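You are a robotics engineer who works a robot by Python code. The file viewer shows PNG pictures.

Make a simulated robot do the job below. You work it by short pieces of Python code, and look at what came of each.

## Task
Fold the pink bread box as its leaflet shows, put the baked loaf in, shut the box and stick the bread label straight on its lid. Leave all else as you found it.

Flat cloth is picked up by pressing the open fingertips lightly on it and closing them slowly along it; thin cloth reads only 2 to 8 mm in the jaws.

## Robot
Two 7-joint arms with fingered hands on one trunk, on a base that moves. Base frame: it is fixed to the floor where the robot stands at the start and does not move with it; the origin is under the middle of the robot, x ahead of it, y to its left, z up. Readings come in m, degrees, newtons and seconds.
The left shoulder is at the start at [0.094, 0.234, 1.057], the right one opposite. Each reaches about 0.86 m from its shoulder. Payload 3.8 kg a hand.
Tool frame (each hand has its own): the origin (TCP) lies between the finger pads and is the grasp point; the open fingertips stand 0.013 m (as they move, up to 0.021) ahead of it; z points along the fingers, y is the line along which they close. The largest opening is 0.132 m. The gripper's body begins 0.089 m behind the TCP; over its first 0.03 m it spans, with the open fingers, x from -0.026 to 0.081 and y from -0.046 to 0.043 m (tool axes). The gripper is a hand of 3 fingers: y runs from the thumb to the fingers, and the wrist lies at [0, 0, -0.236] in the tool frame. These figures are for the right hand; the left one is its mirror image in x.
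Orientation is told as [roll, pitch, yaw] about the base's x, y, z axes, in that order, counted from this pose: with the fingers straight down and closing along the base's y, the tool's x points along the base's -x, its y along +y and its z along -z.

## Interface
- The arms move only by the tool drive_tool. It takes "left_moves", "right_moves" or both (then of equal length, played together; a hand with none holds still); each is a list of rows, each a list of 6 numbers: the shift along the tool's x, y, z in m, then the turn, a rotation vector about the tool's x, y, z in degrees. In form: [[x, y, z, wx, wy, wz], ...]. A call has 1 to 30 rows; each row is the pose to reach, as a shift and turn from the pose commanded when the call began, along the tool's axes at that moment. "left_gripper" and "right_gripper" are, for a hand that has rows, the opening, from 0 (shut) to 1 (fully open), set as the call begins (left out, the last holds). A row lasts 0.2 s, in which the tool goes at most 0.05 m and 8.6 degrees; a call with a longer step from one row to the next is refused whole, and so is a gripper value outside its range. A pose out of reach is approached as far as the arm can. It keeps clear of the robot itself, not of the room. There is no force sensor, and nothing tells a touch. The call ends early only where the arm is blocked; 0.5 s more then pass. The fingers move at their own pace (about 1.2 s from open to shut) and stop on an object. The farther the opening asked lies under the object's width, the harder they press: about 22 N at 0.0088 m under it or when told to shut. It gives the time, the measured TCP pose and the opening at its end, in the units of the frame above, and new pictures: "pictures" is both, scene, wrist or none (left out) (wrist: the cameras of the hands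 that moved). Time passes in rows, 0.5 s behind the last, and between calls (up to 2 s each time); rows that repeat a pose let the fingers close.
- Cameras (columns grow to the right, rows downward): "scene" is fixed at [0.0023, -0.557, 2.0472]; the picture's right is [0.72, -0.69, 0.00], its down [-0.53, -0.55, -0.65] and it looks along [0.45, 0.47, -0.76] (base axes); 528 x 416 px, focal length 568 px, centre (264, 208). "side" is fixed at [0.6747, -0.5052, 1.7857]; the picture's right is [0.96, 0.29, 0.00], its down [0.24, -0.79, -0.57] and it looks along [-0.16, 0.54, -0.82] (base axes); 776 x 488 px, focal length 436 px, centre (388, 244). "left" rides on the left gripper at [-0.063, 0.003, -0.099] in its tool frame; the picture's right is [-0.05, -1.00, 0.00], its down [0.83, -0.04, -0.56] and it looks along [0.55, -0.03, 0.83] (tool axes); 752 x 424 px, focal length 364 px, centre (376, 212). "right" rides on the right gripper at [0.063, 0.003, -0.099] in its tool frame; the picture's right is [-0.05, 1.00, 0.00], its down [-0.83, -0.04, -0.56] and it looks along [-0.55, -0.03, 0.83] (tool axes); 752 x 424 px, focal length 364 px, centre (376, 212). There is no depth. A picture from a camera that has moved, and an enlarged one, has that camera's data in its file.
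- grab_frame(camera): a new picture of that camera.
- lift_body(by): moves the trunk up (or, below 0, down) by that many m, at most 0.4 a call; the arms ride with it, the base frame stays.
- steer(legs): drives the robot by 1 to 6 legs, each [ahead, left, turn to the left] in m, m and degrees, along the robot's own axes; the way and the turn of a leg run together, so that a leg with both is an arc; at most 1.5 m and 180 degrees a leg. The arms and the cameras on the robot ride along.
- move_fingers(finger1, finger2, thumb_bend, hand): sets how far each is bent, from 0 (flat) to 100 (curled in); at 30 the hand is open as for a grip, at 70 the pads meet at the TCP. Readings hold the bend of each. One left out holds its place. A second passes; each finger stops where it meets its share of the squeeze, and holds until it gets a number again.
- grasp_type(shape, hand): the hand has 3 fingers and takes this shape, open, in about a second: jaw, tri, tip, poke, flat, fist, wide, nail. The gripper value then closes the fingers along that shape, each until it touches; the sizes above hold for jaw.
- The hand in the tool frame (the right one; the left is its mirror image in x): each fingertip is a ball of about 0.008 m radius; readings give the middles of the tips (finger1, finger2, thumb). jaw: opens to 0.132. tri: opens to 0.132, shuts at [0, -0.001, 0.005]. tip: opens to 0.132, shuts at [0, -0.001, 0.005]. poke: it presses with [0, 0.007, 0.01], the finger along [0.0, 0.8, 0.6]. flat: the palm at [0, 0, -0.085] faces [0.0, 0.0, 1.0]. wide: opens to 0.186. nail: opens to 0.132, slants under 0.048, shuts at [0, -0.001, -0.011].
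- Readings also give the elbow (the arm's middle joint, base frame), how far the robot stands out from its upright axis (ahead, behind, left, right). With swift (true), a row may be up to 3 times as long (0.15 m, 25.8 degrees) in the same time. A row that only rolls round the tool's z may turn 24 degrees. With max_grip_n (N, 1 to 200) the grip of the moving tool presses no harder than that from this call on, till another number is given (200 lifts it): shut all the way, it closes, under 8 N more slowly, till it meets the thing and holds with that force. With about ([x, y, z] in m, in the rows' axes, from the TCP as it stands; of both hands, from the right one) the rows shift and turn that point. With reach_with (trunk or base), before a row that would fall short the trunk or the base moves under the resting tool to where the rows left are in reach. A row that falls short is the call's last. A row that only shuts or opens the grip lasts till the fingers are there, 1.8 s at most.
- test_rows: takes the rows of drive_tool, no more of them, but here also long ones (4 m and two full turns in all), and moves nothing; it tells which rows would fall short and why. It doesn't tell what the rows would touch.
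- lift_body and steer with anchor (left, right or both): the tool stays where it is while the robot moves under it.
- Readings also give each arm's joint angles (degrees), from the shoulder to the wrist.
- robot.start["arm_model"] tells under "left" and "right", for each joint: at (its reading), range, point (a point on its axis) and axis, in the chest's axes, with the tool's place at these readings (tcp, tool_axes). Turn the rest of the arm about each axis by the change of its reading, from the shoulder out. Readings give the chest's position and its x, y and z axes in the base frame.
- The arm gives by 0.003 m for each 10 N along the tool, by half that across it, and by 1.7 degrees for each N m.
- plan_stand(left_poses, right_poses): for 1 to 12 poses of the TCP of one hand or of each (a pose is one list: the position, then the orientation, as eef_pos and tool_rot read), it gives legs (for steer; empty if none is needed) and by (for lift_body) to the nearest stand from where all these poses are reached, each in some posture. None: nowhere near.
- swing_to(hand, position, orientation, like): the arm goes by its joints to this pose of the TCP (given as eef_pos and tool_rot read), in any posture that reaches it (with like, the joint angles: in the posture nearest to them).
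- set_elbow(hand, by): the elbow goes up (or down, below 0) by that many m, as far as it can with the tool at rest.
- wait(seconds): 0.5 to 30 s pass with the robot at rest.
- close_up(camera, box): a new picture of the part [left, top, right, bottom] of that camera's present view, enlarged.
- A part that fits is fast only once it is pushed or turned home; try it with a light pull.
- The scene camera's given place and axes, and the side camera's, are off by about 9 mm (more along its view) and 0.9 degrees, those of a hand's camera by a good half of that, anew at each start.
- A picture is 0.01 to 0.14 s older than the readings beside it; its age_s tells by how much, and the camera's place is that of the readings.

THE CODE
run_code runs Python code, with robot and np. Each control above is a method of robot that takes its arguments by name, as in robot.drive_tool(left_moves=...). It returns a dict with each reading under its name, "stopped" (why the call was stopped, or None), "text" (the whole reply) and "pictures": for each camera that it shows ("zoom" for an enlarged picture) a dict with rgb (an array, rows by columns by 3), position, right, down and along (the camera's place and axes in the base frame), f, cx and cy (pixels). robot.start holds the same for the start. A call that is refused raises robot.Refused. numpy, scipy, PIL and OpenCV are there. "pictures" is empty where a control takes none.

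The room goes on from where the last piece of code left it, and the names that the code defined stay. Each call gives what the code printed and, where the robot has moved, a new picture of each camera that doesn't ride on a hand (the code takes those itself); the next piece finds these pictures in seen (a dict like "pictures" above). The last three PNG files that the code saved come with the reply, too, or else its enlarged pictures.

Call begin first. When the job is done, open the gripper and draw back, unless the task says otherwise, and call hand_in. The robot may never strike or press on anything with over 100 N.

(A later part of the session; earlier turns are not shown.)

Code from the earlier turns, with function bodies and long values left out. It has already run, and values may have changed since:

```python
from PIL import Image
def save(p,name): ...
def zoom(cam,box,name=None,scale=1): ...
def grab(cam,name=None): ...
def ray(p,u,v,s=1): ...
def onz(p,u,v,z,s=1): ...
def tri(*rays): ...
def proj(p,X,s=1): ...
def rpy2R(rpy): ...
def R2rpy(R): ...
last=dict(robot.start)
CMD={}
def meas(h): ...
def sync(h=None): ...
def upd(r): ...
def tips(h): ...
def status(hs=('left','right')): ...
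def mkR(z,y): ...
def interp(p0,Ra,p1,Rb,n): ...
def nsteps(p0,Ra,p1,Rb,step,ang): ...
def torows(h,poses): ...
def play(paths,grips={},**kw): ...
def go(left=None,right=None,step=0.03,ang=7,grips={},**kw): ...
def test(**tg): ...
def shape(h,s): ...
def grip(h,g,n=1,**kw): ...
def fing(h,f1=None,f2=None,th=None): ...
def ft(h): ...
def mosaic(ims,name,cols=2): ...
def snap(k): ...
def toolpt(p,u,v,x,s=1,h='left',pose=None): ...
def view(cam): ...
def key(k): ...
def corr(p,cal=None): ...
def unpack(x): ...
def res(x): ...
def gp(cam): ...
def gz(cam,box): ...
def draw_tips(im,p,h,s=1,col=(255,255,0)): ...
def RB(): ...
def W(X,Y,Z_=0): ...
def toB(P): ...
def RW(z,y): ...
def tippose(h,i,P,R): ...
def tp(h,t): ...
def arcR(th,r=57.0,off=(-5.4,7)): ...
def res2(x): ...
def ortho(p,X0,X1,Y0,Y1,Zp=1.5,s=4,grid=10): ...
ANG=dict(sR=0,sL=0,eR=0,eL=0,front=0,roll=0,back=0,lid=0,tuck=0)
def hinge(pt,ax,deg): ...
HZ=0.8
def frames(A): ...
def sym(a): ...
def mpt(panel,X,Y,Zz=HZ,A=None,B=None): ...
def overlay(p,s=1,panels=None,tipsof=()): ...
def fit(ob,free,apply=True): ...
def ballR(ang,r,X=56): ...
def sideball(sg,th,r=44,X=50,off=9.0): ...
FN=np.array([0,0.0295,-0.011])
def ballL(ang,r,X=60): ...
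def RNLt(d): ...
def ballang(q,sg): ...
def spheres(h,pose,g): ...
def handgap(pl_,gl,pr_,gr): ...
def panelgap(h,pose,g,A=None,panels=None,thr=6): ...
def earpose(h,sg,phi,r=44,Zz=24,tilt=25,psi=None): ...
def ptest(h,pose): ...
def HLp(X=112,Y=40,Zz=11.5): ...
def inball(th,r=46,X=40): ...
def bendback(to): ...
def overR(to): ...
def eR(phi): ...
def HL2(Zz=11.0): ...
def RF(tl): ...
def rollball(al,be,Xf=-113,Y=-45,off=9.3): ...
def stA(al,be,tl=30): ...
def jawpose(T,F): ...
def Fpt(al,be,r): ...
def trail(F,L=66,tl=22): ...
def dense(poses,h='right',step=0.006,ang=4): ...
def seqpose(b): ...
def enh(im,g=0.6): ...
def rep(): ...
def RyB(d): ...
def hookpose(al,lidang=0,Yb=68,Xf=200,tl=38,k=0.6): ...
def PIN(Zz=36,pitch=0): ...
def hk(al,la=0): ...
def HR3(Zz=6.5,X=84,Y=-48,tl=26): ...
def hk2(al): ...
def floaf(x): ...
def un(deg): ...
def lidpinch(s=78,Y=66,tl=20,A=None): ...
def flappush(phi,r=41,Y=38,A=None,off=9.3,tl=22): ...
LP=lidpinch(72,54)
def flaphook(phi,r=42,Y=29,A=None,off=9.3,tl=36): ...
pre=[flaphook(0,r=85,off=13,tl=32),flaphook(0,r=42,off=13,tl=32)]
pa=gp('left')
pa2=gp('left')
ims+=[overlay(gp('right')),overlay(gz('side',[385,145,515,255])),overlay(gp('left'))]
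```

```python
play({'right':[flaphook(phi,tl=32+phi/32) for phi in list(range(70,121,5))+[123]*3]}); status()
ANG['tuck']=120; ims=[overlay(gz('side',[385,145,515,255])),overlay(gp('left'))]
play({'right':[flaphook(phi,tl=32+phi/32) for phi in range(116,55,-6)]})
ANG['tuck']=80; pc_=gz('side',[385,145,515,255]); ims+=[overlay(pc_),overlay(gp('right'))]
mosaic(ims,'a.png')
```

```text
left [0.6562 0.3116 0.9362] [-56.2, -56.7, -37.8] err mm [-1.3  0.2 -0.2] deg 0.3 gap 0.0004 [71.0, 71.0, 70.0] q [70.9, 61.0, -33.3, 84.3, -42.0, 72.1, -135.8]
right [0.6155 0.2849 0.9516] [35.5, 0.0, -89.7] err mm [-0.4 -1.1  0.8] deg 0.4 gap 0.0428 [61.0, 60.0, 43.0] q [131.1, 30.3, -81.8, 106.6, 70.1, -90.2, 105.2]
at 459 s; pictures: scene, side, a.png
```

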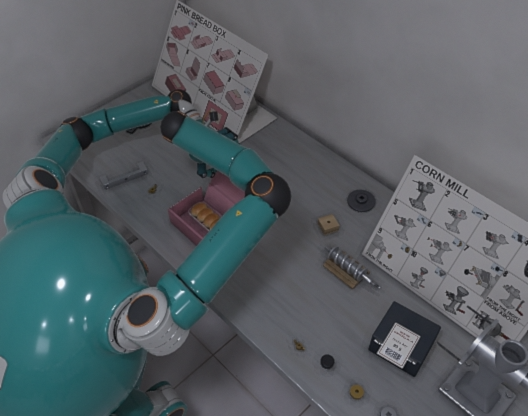

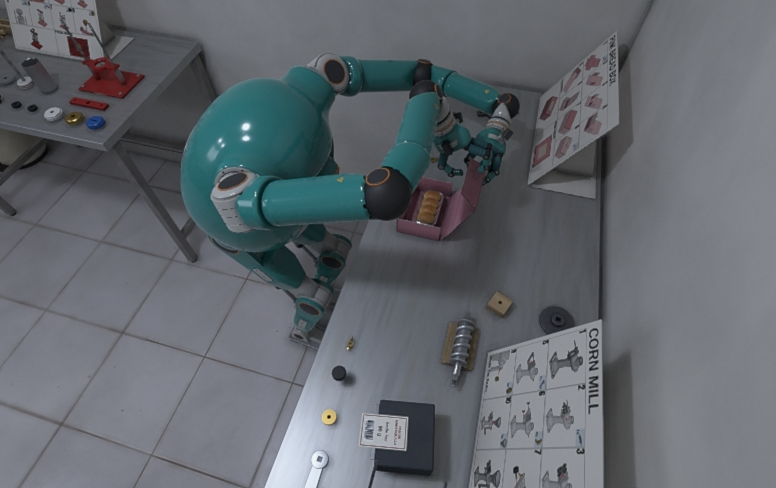

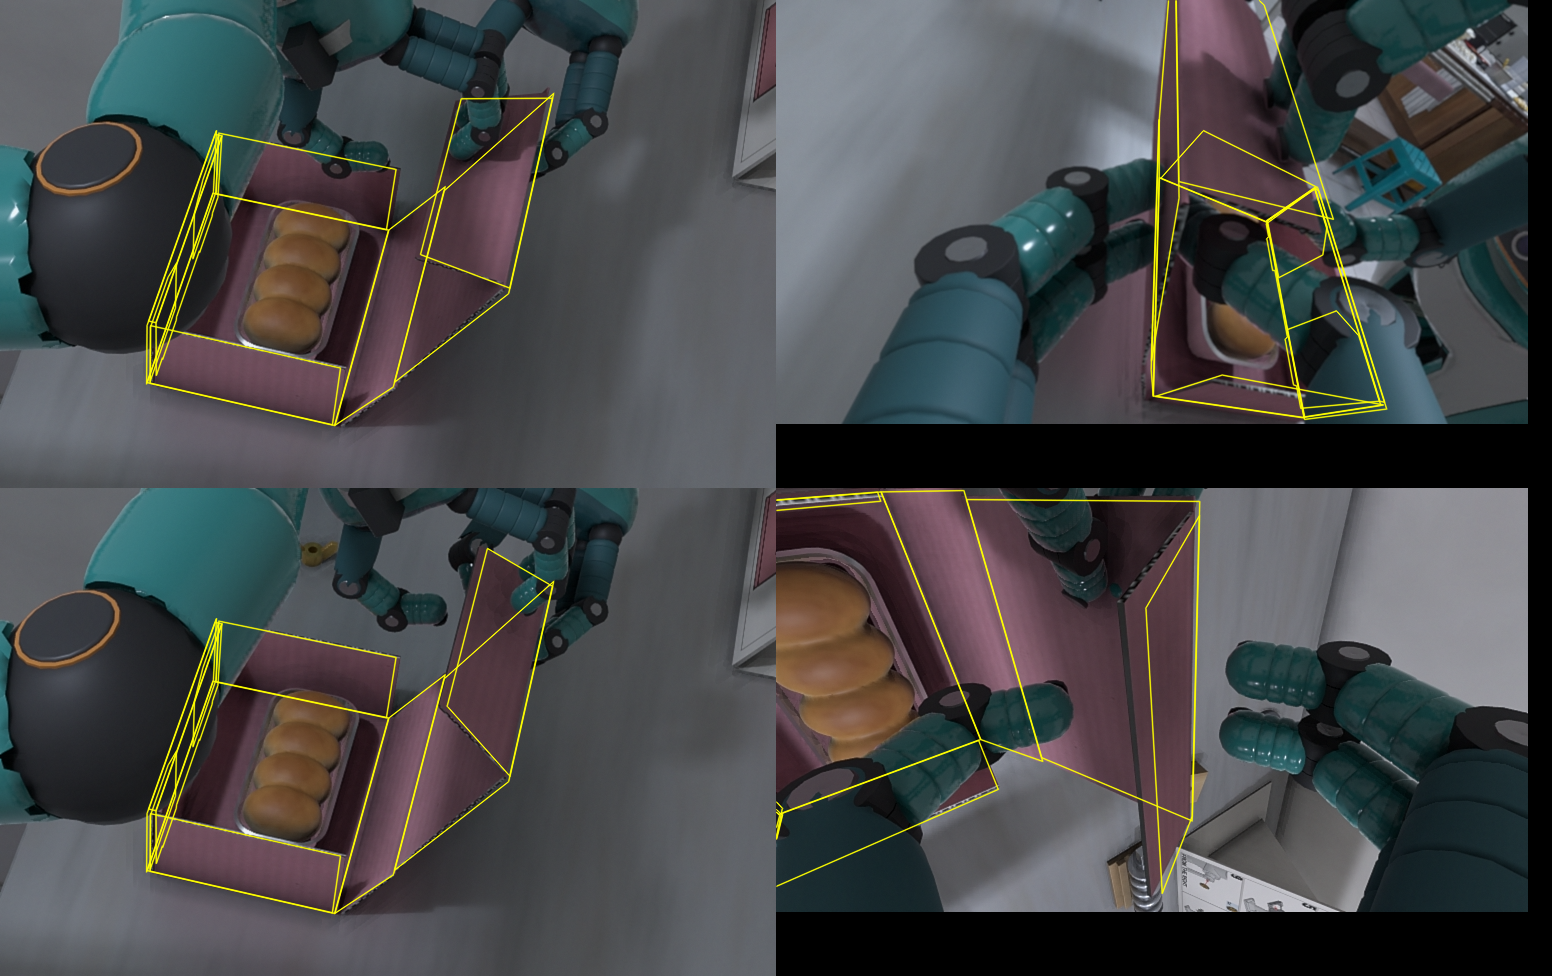

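```python
ANG['tuck']=85
cp=CMD['right'][0]; go(right=(cp+[-0.004,0,0.045],None),step=0.012); go(right=(cp+[-0.03,-0.17,0.05],None))
shape('right','jaw')
go(right=(W(70,-190,150),RW([0,0.4,-1],[1,0,0]))); status(['right'])
A0=dict(ANG)
def swingA(t): return dict(A0,back=A0['back']+(89.5-A0['back'])*min(1,t*1.25),lid=A0['lid']+(55-A0['lid'])*t)
for t in (0.5,0.8,1): print(t,panelgap('left',lidpinch(72,54,A=swingA(t)),0.012,swingA(t),thr=15),toB(mpt('tuck',337,0,A=swingA(t))))
test(left=[lidpinch(72,54,A=swingA(t)) for t in np.linspace(0.1,1,10)])
```

```text
right [0.5517 0.0649 0.9727] [0.1, 22.0, -89.6] err mm [-0.2 -1.5  2.2] deg 0.3 gap 0.1315 [29.0, 30.0, 30.0] q [109.7, 81.7, -64.2, 120.1, 115.0, -75.3, 64.2]
0.5 {'lid': (-4.9, 'f10')} [ 43.4121   0.     154.9171]
0.8 {'lid': (-4.9, 'f20')} [ -2.6035   0.     108.3141]
1 {'lid': (-4.9, 'f10'), 'sL': (12.7, 'th1')} [-9.2836 -0.     86.5558]
left hand would fall short: row 9, 10 (row 9: joint 7 at its end (1 is at the shoulder); short by 0.006 m and 5.0 degrees; another posture of the arm reaches the last pose; with reach_with the robot looks for a place from which the rows are in reach)
left fingertips at the last pose, as now bent (base frame): [[0.531, 0.302, 0.933], [0.549, 0.31, 0.92], [0.532, 0.307, 0.916]]
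at 465 s; pictures: scene, side
```

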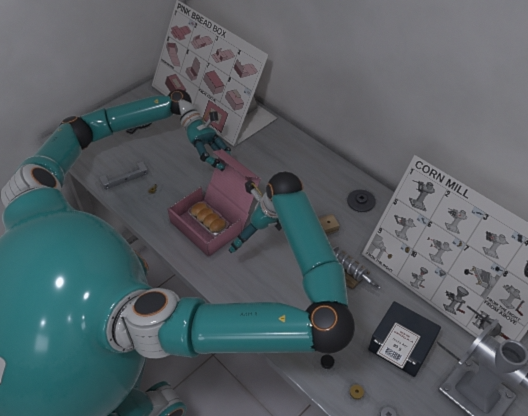

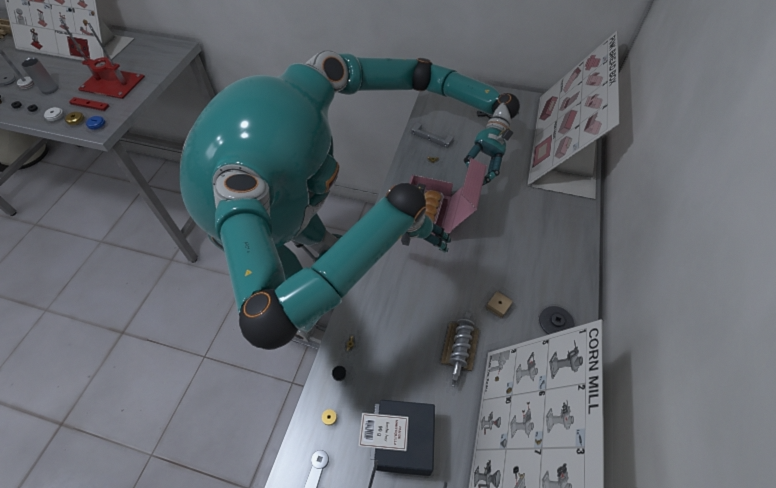

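```python
play({'left':[lidpinch(72,54,A=swingA(t)) for t in np.arange(0.04,0.41,0.04)]}); ANG.update(swingA(0.4))
ims=[overlay(gz('scene',[150,150,260,270])),overlay(gp('left'))]
play({'left':[lidpinch(72,54,A=swingA(t)) for t in np.arange(0.44,0.79,0.04)]}); ANG.update(swingA(0.76))
ims+=[overlay(gz('scene',[150,150,260,270])),overlay(gp('left'))]; status()
mosaic(ims,'a.png')
```

```text
left [0.5481 0.3091 0.9346] [68.3, -45.1, -150.2] err mm [-1.1 -1.2 -0.8] deg 0.4 gap 0.0007 [71.0, 71.0, 71.0] q [30.5, 54.5, 0.9, 128.0, -74.8, 52.9, -172.9]
right [0.5516 0.0648 0.9729] [0.2, 21.7, -89.7] err mm [-0.3 -1.6  2.4] deg 0.4 gap 0.1315 [29.0, 30.0, 30.0] q [109.6, 81.6, -64.4, 120.1, 114.9, -75.3, 64.3]
at 470 s; pictures: scene, side, a.png
```

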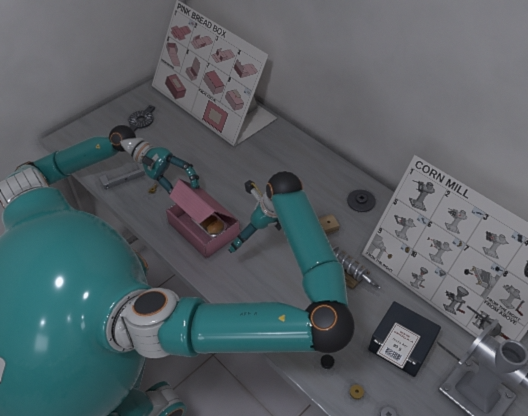

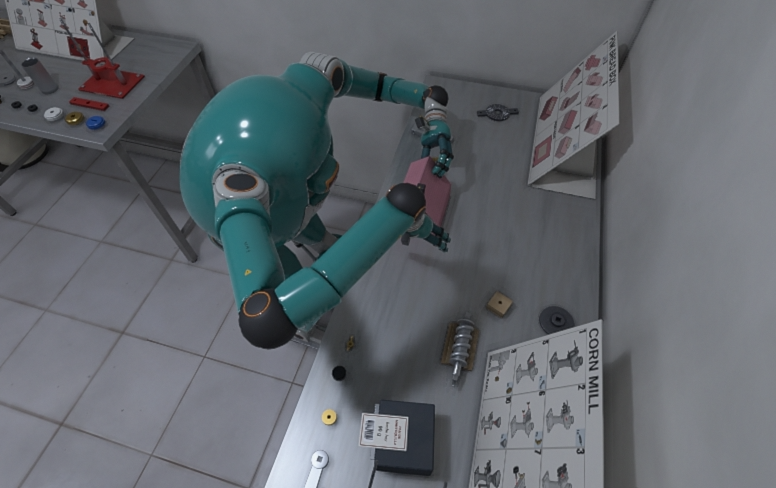

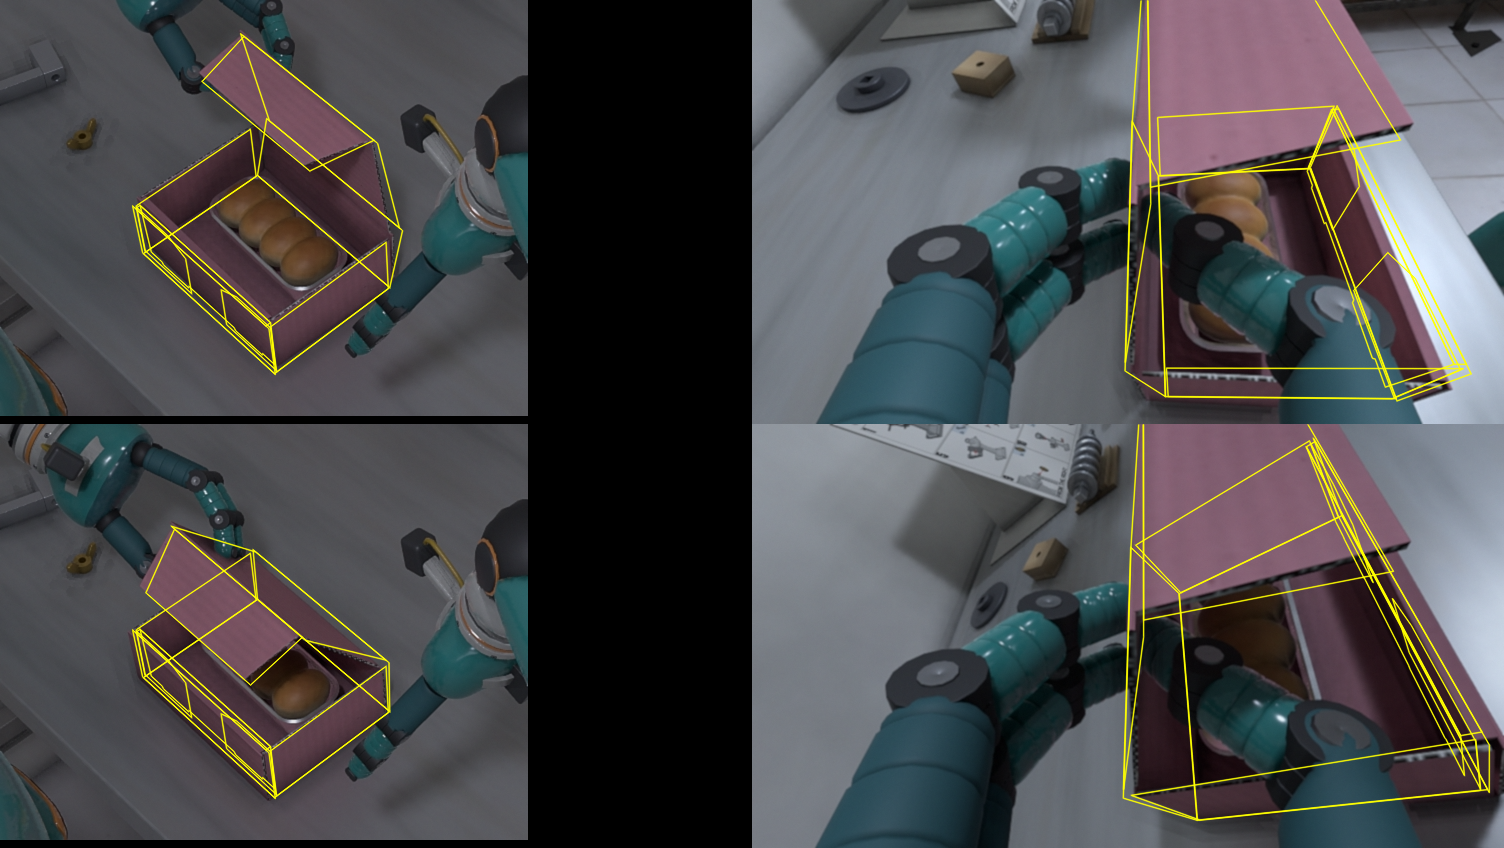

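```python
print(last['left_elbow'])
keep=CMD['left']
r=upd(robot.steer(legs=[[-0.10,0,0]],anchor='left')); sync(); print(r['robot x, y, heading'],r['left_elbow'],(meas('left')[0]-keep[0])*1000); status()
pd=gz('scene',[150,170,250,270]); pc_=gz('side',[385,145,485,255]); pa=gp('left')
Image.fromarray(overlay(pd,2)).save('a.png'); Image.fromarray(overlay(pc_,1.5)).save('b.png'); Image.fromarray(overlay(pa)).save('c.png')
```

```text
[0.2689, 0.6941, 0.8814]
[0.0599, 0.2028, -0.3] [0.2613, 0.6027, 0.8239] [ 0.0586 -0.0482  0.1088]
left [0.5493 0.3103 0.9355] [68.2, -45.2, -150.1] err mm [0. 0. 0.] deg 0.0 gap 0.0006 [71.0, 71.0, 71.0] q [41.6, 34.6, 8.7, 116.3, -85.8, 75.0, -172.4]
right [0.4922 0.0654 0.9735] [0.2, 21.7, -89.7] err mm [0. 0. 0.] deg 0.0 gap 0.1315 [29.0, 30.0, 30.0] q [109.8, 81.7, -64.3, 120.1, 114.9, -75.5, 64.3]
at 471 s; pictures: scene, side, a.png, b.png, c.png
```

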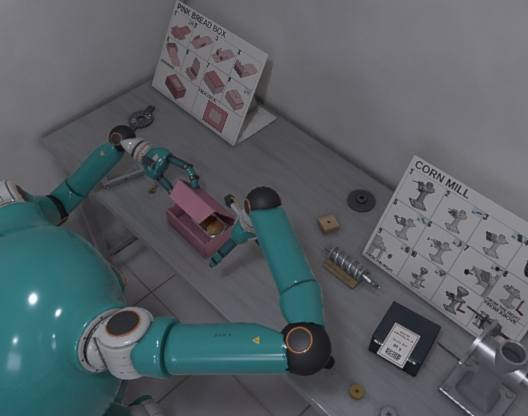

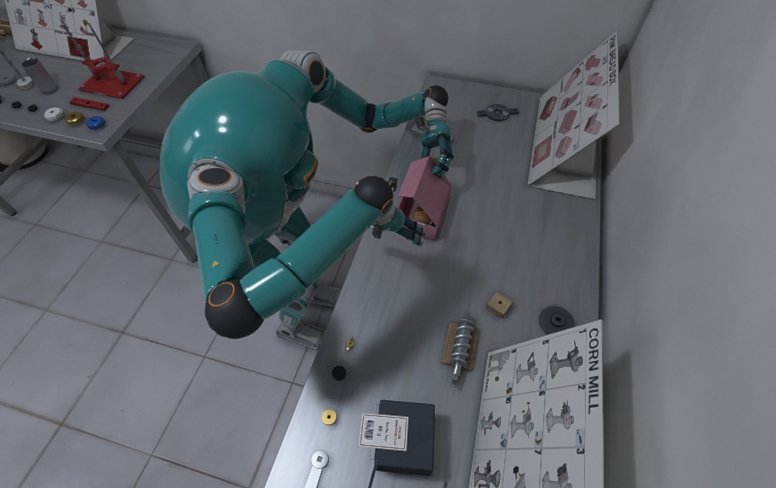

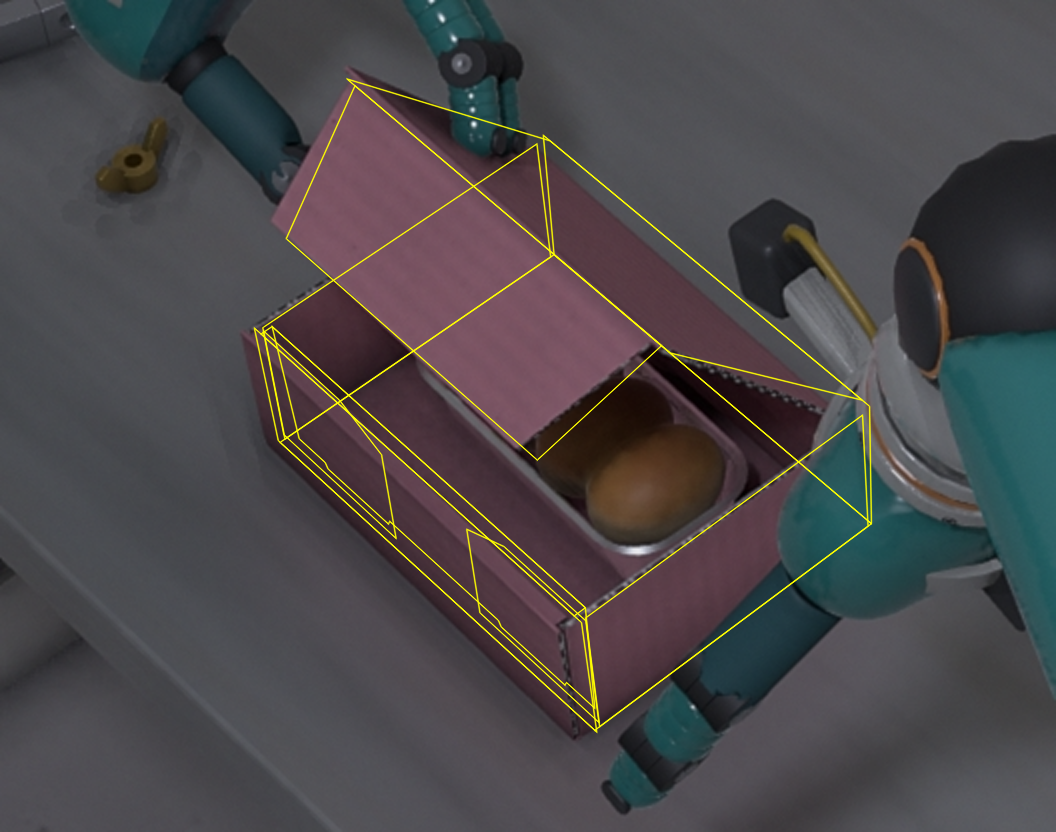

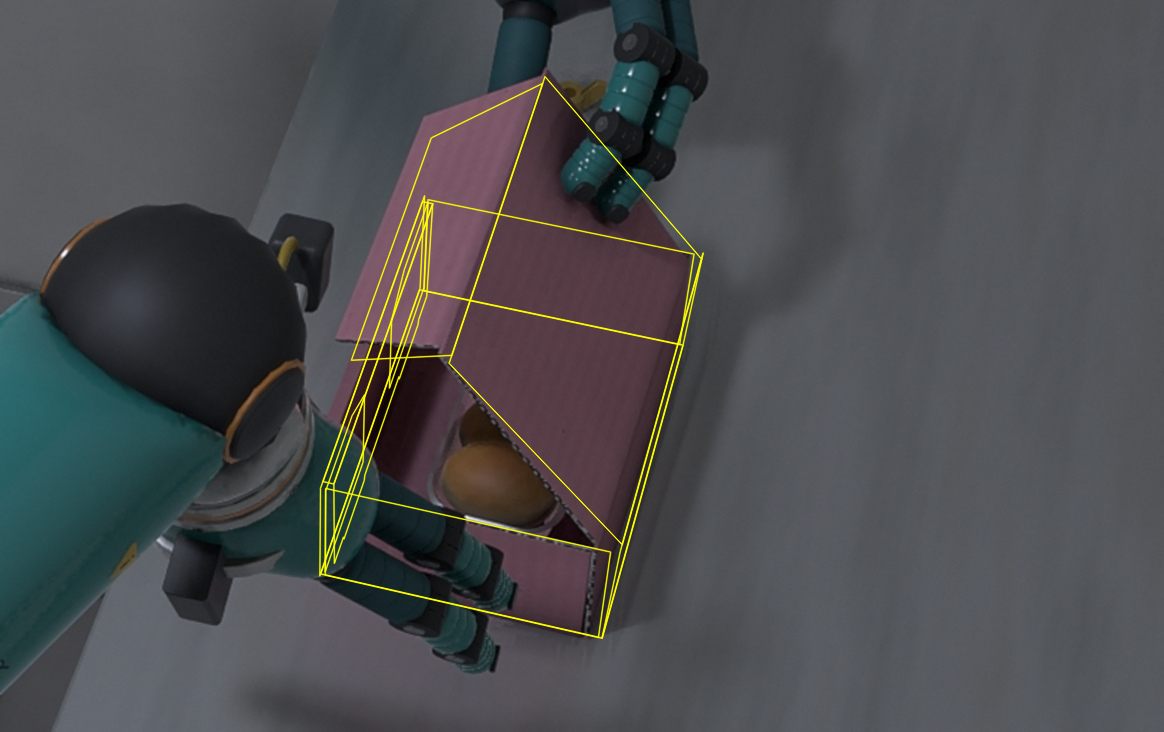

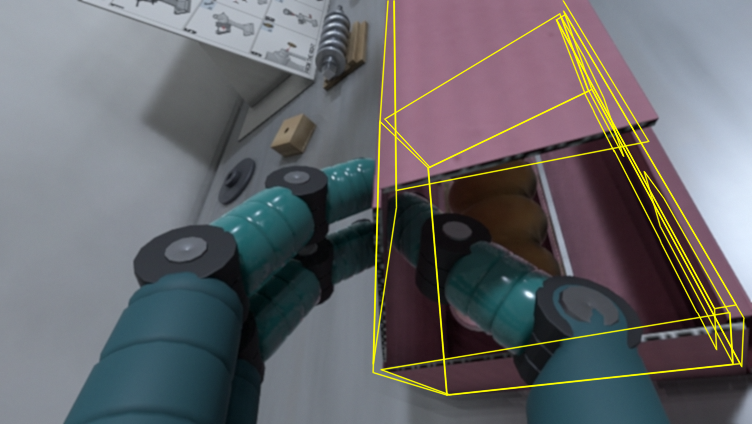

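```python
fit([(pd,('front',-62.5,82),(243/2,335/2)),(pd,('front',-62.5,-82),(560/2,626/2)),(pd,('base',-4,-82),(577/2,738/2)),(pd,('tuck',337,61.3),(272/2,220/2)),(pd,('tuck',337,-61.3),(523/2,447/2)),(pd,('lid',286,77.5),(350/2,68/2)),
(pc_,('tuck',337,61.3),(425/1.5,116/1.5)),(pc_,('tuck',337,-61.3),(336/1.5,340/1.5)),(pc_,('lid',286,77.5),(546/1.5,68/1.5)),(pc_,('lid',286,-77.5),(440/1.5,354/1.5)),(pc_,('back',174,-81),(596/1.5,551/1.5)),(pc_,('base',114.5,-81),(588/1.5,634/1.5))],['x','y','yaw','back','lid','tuck'])
def toppush(l,b=90,s=92,Y=-20,off=9.3,tilt=(0.0,0.35)):
    A=dict(ANG,back=b,lid=l); R=RW([tilt[0],tilt[1],-1],[0,1,0]) 
    return tippose('right',np.array([0.012,0.0025,0.004]),mpt('lid',174+s,Y,HZ-off,A=A),R)
for l in (40,60,75,90): print(l,handgap(CMD['left'],0.01,toppush(l),0),panelgap('right',toppush(l),0,dict(ANG,back=90,lid=l),thr=10))
```

```text
{'x': 475.3, 'y': 256.7, 'yaw': -0.6, 'back': 90.3, 'lid': 36.4, 'tuck': 82.4} res mm [ 0.4 -1.2  0.9  1.8  0.6  1.1  0.1  0.5 -1.5  0.2 -1.3 -0.1  0.2  0.5  1.  -0.6  0.3 -0.2  1.  -0.4  0.6 -0.8 -0.8  1.2]
40 (44.7, 'f10', 'f11') {'lid': (-0.0, 'f10')}
60 (36.9, 'f10', 'f21') {'lid': (-0.1, 'f10')}
75 (35.0, 'f10', 'f21') {'lid': (-0.1, 'f10')}
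90 (33.0, 'f10', 'f22') {'lid': (-0.1, 'f10')}
at 471 s; pictures: none, as the robot has not moved
```

```python
go(right=(W(40,-190,200),None),grips={'right':0},max_grip_n=8)
pt=toppush(25,off=14); go(right=(pt[0]+[0,-0.12,0.03],pt[1])); go(right=(pt[0]+[0,0,0.02],pt[1])); go(right=pt,step=0.01)
play({'right':[toppush(l) for l in (28,31,34,37)]}); status(['right'])
grip('left',0.15,3)
play({'right':[toppush(l) for l in (38,39)]})
lp=CMD['left']; go(left=(lp[0]-lp[1][:,2]*0.035,None),step=0.008); go(left=(lp[0]-lp[1][:,2]*0.035+[0,0.04,0.025],None),step=0.015)
ANG.update(lid=39); status(); print(last['left_elbow'])
pd=gz('scene',[150,170,250,270]); pa=gp('left'); pb=gp('right')
mosaic([overlay(pd),overlay(pa),overlay(pb)],'a.png')
```

```text
right [0.5538 0.232  0.9627] [19.3, 0.0, -0.6] err mm [ 0.2 -0.3 -0.1] deg 0.0 gap 0.0 [73.0, 73.0, 71.0] q [113.4, 46.3, -62.5, 96.7, 100.4, -82.7, -12.9]
left [0.5397 0.3816 0.9713] [68.1, -45.2, -150.1] err mm [-1.4 -1.5  1.6] deg 0.1 gap 0.0216 [64.0, 64.0, 63.0] q [42.5, 35.6, 22.6, 114.1, -79.2, 87.6, -171.8]
right [0.5506 0.2321 0.9597] [19.3, 0.1, -0.6] err mm [-0.3 -0.2 -1.4] deg 0.1 gap 0.0 [73.0, 72.0, 71.0] q [113.2, 46.3, -62.6, 97.2, 100.2, -82.5, -12.6]
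[0.2658, 0.6091, 0.8292]
at 485 s; pictures: scene, side, a.png
```

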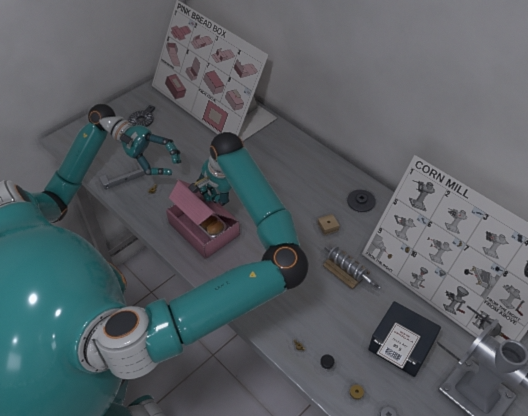

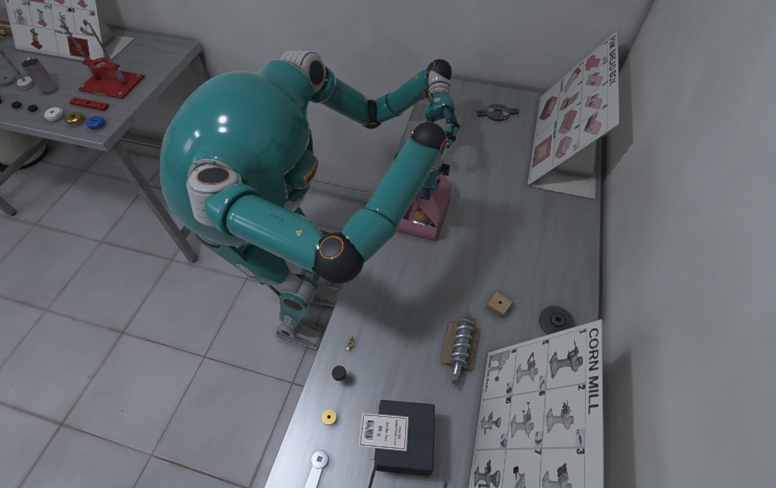

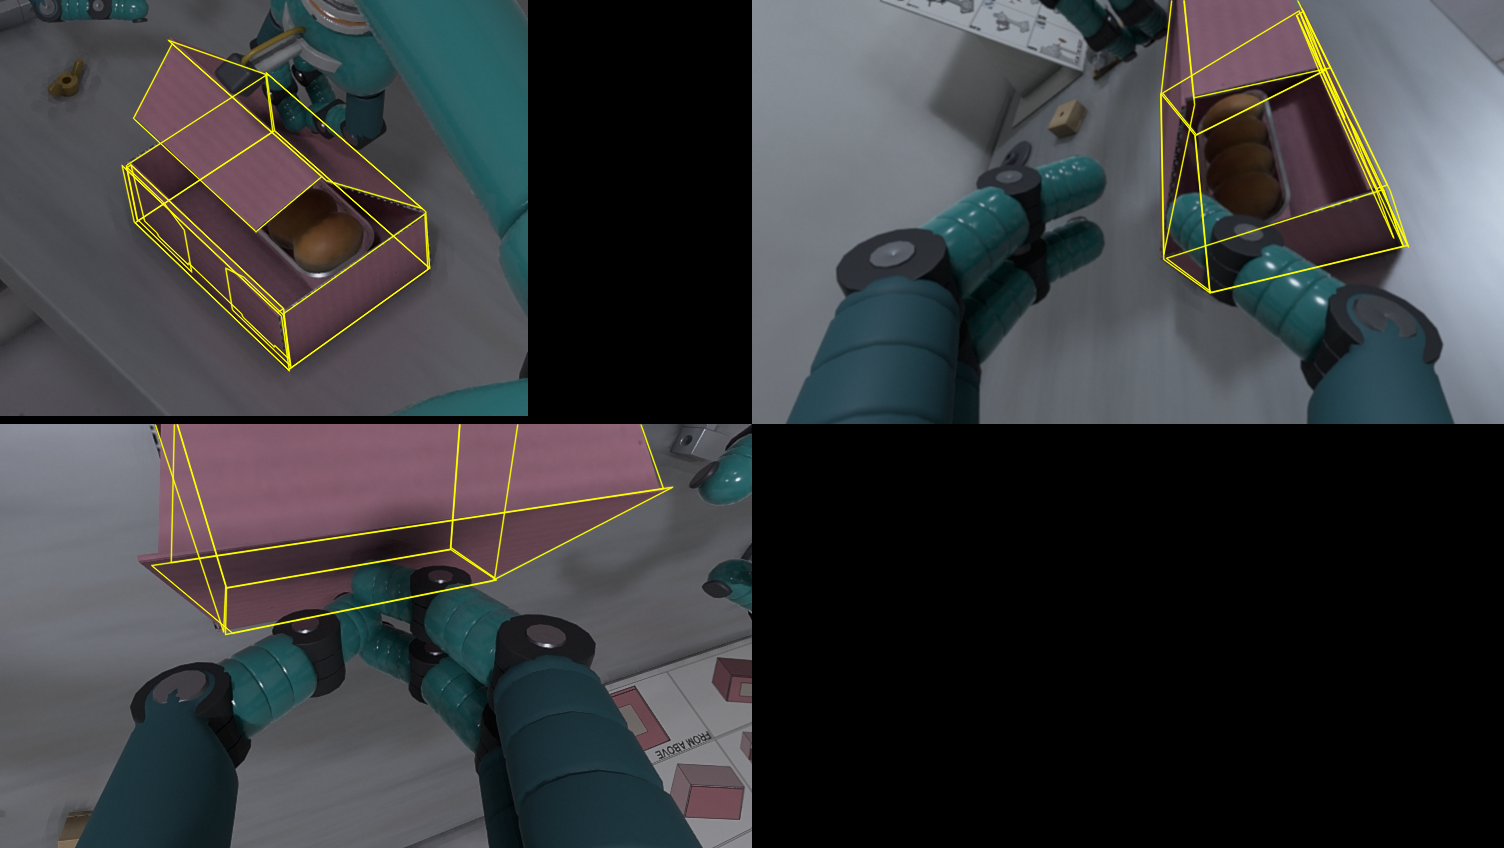

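```python
from scipy.optimize import brentq
RG=RW([0.6,-0.45,-0.66],[-1,0,0]); TG=np.array([0,-0.0028,0.0025])
def tipB(l,f,b=90): return toB(mpt('tuck',337,0,A=dict(ANG,back=b,lid=l,tuck=f)))
def guide(l,f,r=40,Y=12,off=9.3,b=90): return tippose('left',TG,mpt('tuck',286+r,Y,HZ-off,A=dict(ANG,back=b,lid=l,tuck=f)),RG)
GP=[]
for l,r in [(59,39),(61,37),(63,34),(65,31),(67,27),(69,23)]:
    f=brentq(lambda f:tipB(l,f)[0]-7.5,80,130); GP.append((l,f,r)); g_=guide(l,f,r)
    print(l,round(f,1),tipB(l,f),toB(g_[0]+g_[1]@TG),handgap(g_,0,toppush(l),0),panelgap('left',g_,0,dict(ANG,back=90,lid=l,tuck=f),thr=8))
g0=guide(59,82,39,off=22); print(panelgap('left',g0,0,dict(ANG,back=90,lid=59),thr=15))
go(left=(W(70,190,190),None))
go(left=(W(40,190,190),RW([0,-0.7,-0.7],[0,0.7,-0.7])),grips={'left':0},max_grip_n=8); status(['left']); print(last['left_elbow'])
r=upd(robot.set_elbow(hand='left',by=0.2)); status(['left']); print(last['left_elbow'])
test(left=[(g0[0]+[-0.02,0.09,0.04],RG),g0]+[guide(*a) for a in GP])
```

```text
59 108.5 [ 7.5     0.     68.1841] [ 1.0064 12.     81.9071] (39.0, 'f20', 'f10') {'front': (3.2, 'f10'), 'strip': (3.0, 'f10'), 'roll': (3.3, 'f10'), 'lid': (6.3, 'th1'), 'tuck': (0.2, 'th0')}
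61 108.8 [ 7.5     0.     64.4067] [ 0.8296 12.     79.8339] (37.4, 'f20', 'f10') {'front': (1.1, 'f10'), 'strip': (1.0, 'f10'), 'roll': (1.3, 'f10'), 'lid': (4.8, 'th1'), 'tuck': (0.2, 'th0')}
63 108.9 [ 7.5     0.     60.6588] [ 0.6958 12.     78.8024] (35.3, 'f20', 'f10') {'front': (0.0, 'f10'), 'strip': (-0.1, 'f10'), 'roll': (0.4, 'f10'), 'lid': (3.1, 'th1'), 'tuck': (0.2, 'th0')}
65 108.8 [ 7.5   0.   56.93] [ 0.4084 12.     77.8154] (33.3, 'f20', 'f10') {'front': (-1.0, 'f10'), 'strip': (-1.1, 'f10'), 'roll': (-0.4, 'f10'), 'lid': (1.9, 'th1'), 'tuck': (0.2, 'th0')}
67 108.6 [ 7.5     0.     53.2115] [ 0.0642 12.     77.8529] (30.9, 'f20', 'f10') {'front': (-1.0, 'f10'), 'strip': (-1.0, 'f10'), 'roll': (-0.3, 'f10'), 'lid': (0.9, 'th1'), 'tuck': (0.2, 'th0')}
69 108.3 [ 7.5     0.     49.4956] [-0.4503 12.     77.9083] (28.7, 'f20', 'f10') {'front': (-1.0, 'f10'), 'strip': (-1.0, 'f10'), 'roll': (-0.0, 'f10'), 'lid': (0.4, 'th1'), 'tuck': (0.2, 'th0')}
{'tuck': (9.0, 'f10')}
left [0.5175 0.4461 1.012 ] [-45.2, -0.1, -0.6] err mm [ 0.3 -0.2  1.5] deg 0.2 gap 0.0 [72.0, 72.0, 71.0] q [57.3, 73.1, 2.2, 103.9, -60.5, 95.3, -44.9]
[0.292, 0.7216, 1.014]
left [0.5178 0.4464 1.0119] [-45.2, 0.0, -0.6] err mm [0.6 0.1 1.4] deg 0.2 gap 0.0 [72.0, 72.0, 71.0] q [61.9, 90.3, -17.1, 104.1, -46.7, 80.3, -56.0]
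[0.2621, 0.7422, 1.0957]
left hand would fall short: row 1, 2, 3, 4, 5, 6, 7, 8 (row 1: joint 4 at its end (1 is at the shoulder); short by 0.038 m and 26.0 degrees; the last pose is in reach with the trunk moved by -0.2 m; with reach_with the robot looks for a place from which the rows are in reach)
left fingertips at the last pose, as now bent (base frame): [[0.472, 0.275, 0.888], [0.47, 0.255, 0.902], [0.476, 0.268, 0.9]]
at 493 s; pictures: scene, side
```

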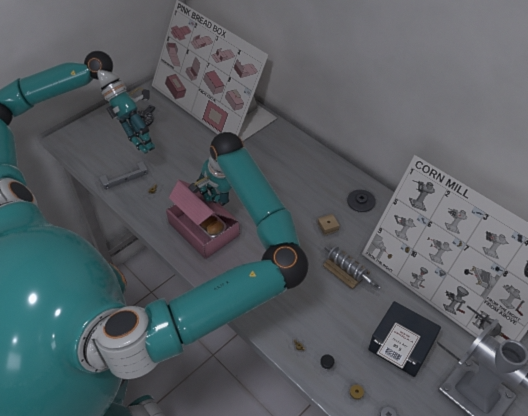

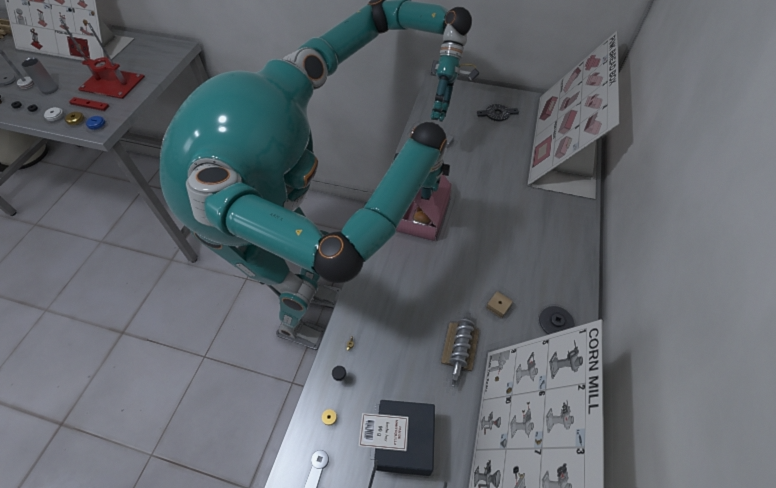

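```python
RG=RW([0.17,-0.65,-0.74],[0,1,0]); TG=np.array([-0.012,0.0025,0.004])
def guide(l,f,r=40,Y=15,off=9.3,b=90): return tippose('left',TG,mpt('tuck',286+r,Y,HZ-off,A=dict(ANG,back=b,lid=l,tuck=f)),RG)
GP=[]
for l,r in [(59,39),(61,37),(63,34),(65,31),(67,27),(69,23)]:
    f=brentq(lambda f:tipB(l,f)[0]-7.5,80,130); GP.append((l,f,r)); g_=guide(l,f,r)
    print(l,round(f,1),toB(g_[0]+g_[1]@TG),handgap(g_,0,toppush(l,Y=-25),0),panelgap('left',g_,0,dict(ANG,back=90,lid=l,tuck=f),thr=8))
g0=guide(59,82,39,off=22); print(panelgap('left',g0,0,dict(ANG,back=90,lid=59),thr=15),handgap(g0,0,toppush(59,Y=-25),0))
test(left=[(g0[0]+[-0.0,0.11,0.04],RG),g0]+[guide(*a) for a in GP])
```

```text
59 108.5 [ 1.0064 15.     81.9071] (48.5, 'f10', 'f10') {'tuck': (-1.1, 'f11')}
61 108.8 [ 0.8296 15.     79.8339] (47.2, 'f10', 'f10') {'tuck': (-1.0, 'f11')}
63 108.9 [ 0.6958 15.     78.8024] (45.4, 'f10', 'f10') {'tuck': (-1.0, 'f11')}
65 108.8 [ 0.4084 15.     77.8154] (43.7, 'f10', 'f10') {'front': (8.0, 'f11'), 'strip': (7.4, 'f11'), 'roll': (7.4, 'f11'), 'tuck': (-1.0, 'f11')}
67 108.6 [ 0.0642 15.     77.8529] (41.6, 'f10', 'f10') {'front': (7.9, 'f11'), 'strip': (7.4, 'f11'), 'roll': (7.4, 'f11'), 'lid': (6.4, 'f12'), 'tuck': (-0.9, 'f11')}
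69 108.3 [-0.4503 15.     77.9083] (39.7, 'f10', 'f10') {'front': (7.9, 'f11'), 'strip': (7.4, 'f11'), 'roll': (7.5, 'f11'), 'lid': (4.3, 'f12'), 'tuck': (-0.9, 'f11')}
{'tuck': (11.4, 'f11')} (58.4, 'f10', 'f10')
every row is in reach
left fingertips at the last pose, as now bent (base frame): [[0.474, 0.27, 0.899], [0.451, 0.271, 0.893], [0.461, 0.266, 0.902]]
at 493 s; pictures: scene, side
```

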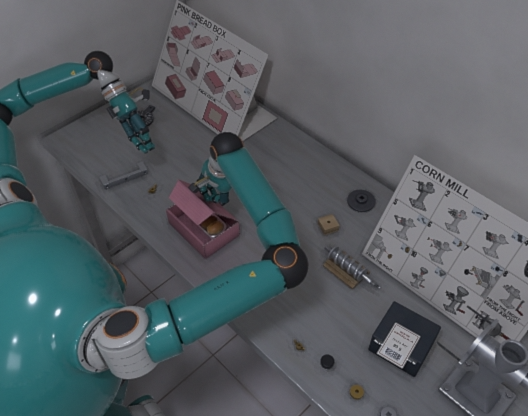

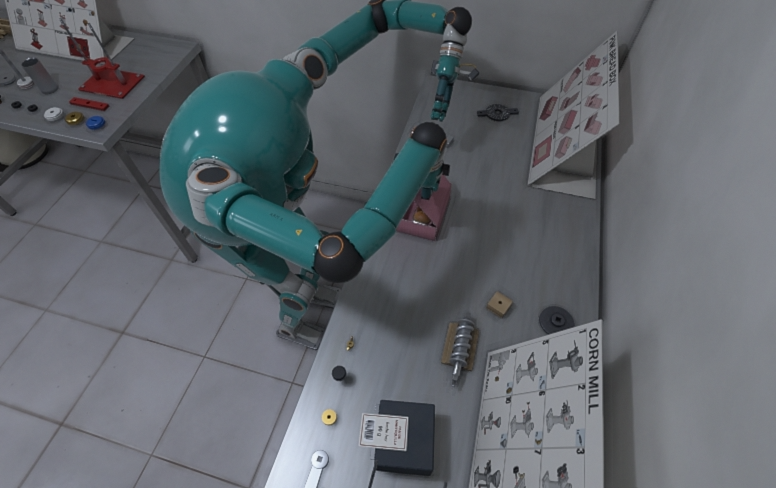

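```python
go(left=(g0[0]+[-0.005,0.13,0.04],RG))
play({'right':[toppush(l) for l in range(41,59,2)]+[toppush(58)]}); ANG.update(lid=58)
go(left=guide(58,82,39,Y=5,off=22),step=0.015); status()
pd=gz('scene',[150,180,250,270]); pa=gp('left'); pb=gp('right'); pc_=gz('side',[385,170,465,250])
mosaic([overlay(pd),overlay(pa),overlay(pb),overlay(pc_)],'a.png')
```

```text
left [0.4408 0.2602 0.9264] [-40.5, -12.8, -0.7] err mm [ 0.6 -2.6  0.1] deg 0.2 gap 0.0 [72.0, 72.0, 71.0] q [-11.3, 145.4, 33.6, 135.6, -26.1, 8.6, -66.0]
right [0.5277 0.2332 0.9413] [19.3, 0.1, -0.6] err mm [-0.7  0.7  0.9] deg 0.1 gap 0.0 [73.0, 72.0, 71.0] q [110.9, 47.3, -63.6, 103.3, 98.1, -80.0, -8.4]
at 499 s; pictures: scene, side, a.png
```

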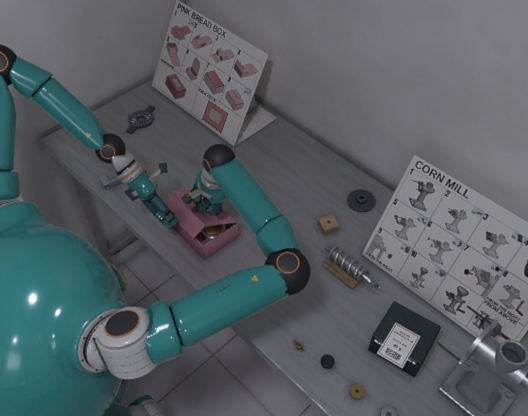

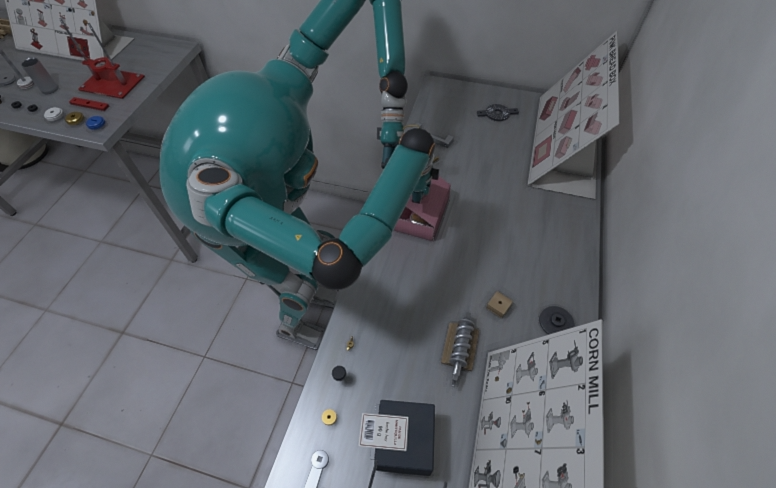

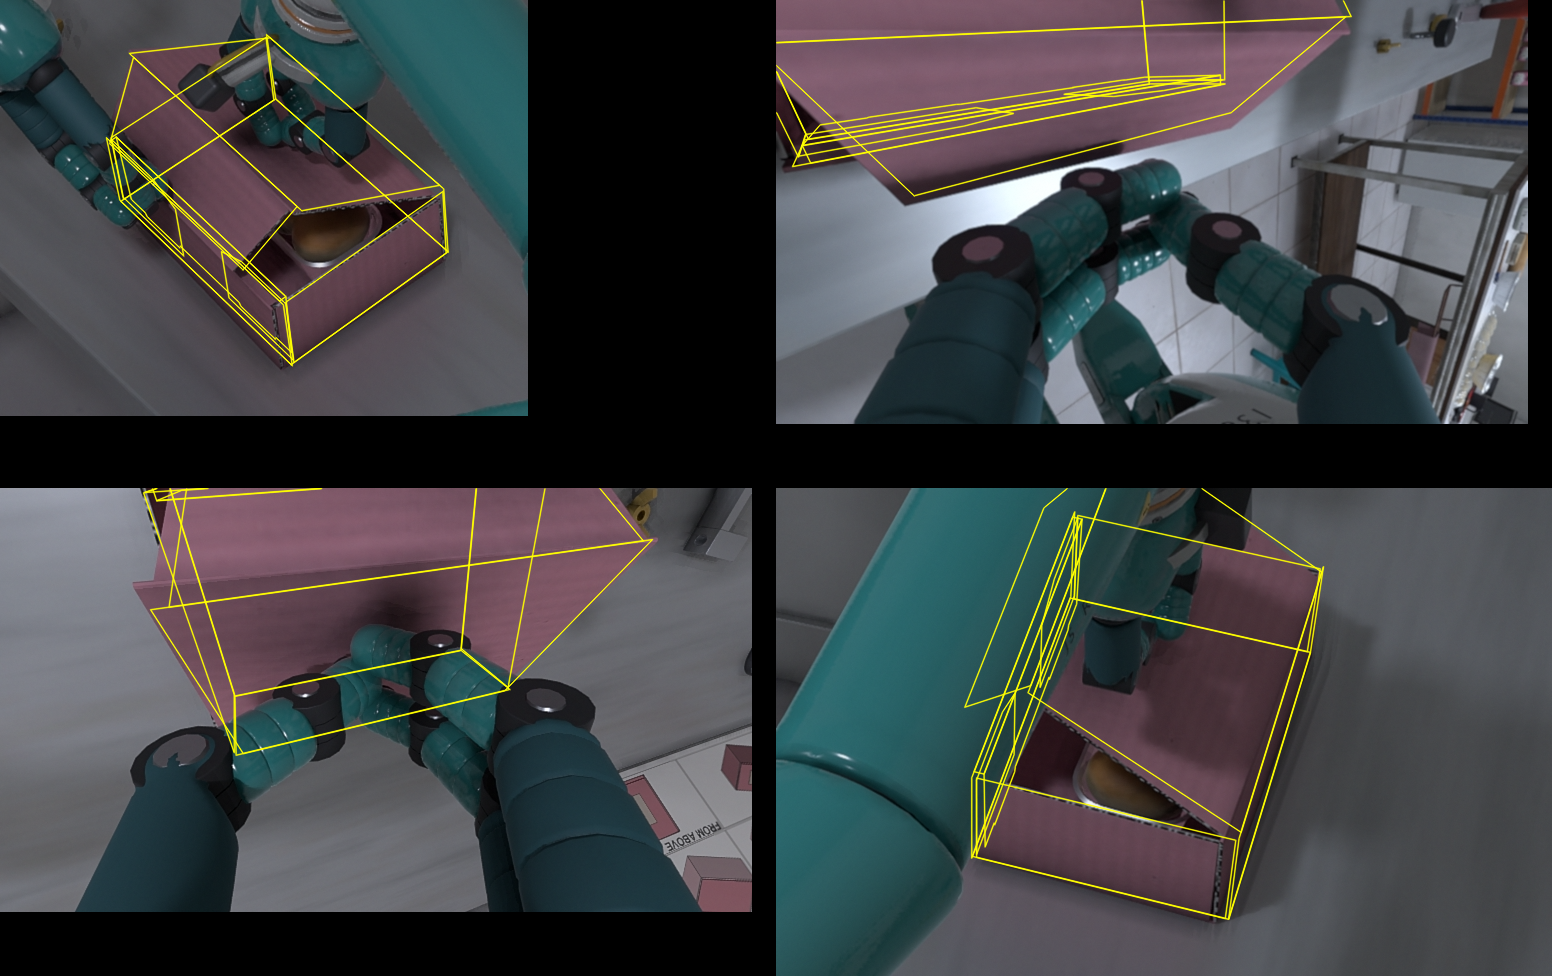

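```python
fit([(pd,('front',-62.5,-82),(273,305)),(pd,('base',-4,-82),(282,368)),(pd,('lid',286,-77.5),(293,212)),(pd,('lid',286,77.5),(127,53)),(pd,('back',174,-81),(440,194)),(pd,('tuck',337,-61.3),(238,269)),
(pc_,('back',174,-81),(1226-776,841-488)),(pc_,('base',114.5,-81),(1219-776,922-488)),(pa,('tuck',337,61.3),(906-776,205)),(pa,('tuck',337,-61.3),(1230-776,127)),(pa,('lid',286,-77.5),(1350-776,31)),(pb,('lid',286,-77.5),(134,586-488)),(pb,('lid',286,77.5),(657,540-488))],['x','y','yaw','lid','tuck'])
print(toB(tips('right')),last['left_elbow'])
l0=ANG['lid']; f1=brentq(lambda f:tipB(l0,f)[0]-7.5,80,130); print(f1,tipB(l0,f1))
RG=RW([0.17,-0.65,-0.74],[0,1,0])
play({'left':dense([guide(l0,ANG['tuck'],39,Y=5,off=12)]+[guide(l0,f,39,Y=5) for f in np.arange(ANG['tuck'],f1,3)]+[guide(l0,f1,39,Y=5)],h='left',step=0.004)}); status()
ANG['tuck']=f1
pd=gz('scene',[160,195,240,265]); pa=gp('left'); pb=gp('right')
mosaic([overlay(pd),overlay(pa),enh(pd['rgb']),enh(pa['rgb'])],'a.png')
```

```text
{'x': 472.6, 'y': 258.2, 'yaw': -2.2, 'lid': 57.6, 'tuck': 82.2} res mm [ 0.8  1.8  0.9  0.6  0.6  0.9  0.7 -0.6 -0.6  0.8 -2.   1.3  0.1 -0.8 -1.2 -1.   0.5 -0.6  0.1 -1.3  0.1  0.   2.9  1.1 -0.2 -0.2]
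[[ 43.7888 -20.084  117.9903]
 [ 68.4529 -18.5143 117.296 ]
 [ 56.191  -27.1269 115.4853]] [0.2874, 0.6198, 1.2939]
108.28796528981836 [ 7.5     0.     70.8465]
left [0.4626 0.2643 0.908 ] [-40.6, -12.9, -2.1] err mm [ 1.1 -0.1  0.9] deg 0.1 gap 0.0 [72.0, 72.0, 71.0] q [-20.6, 145.0, 38.6, 129.9, -27.2, 10.8, -70.2]
right [0.5277 0.2334 0.9413] [19.3, 0.1, -0.6] err mm [-0.7  0.9  0.9] deg 0.1 gap 0.0 [73.0, 72.0, 71.0] q [110.9, 47.3, -63.6, 103.3, 98.0, -80.0, -8.5]
at 502 s; pictures: scene, side, a.png
```

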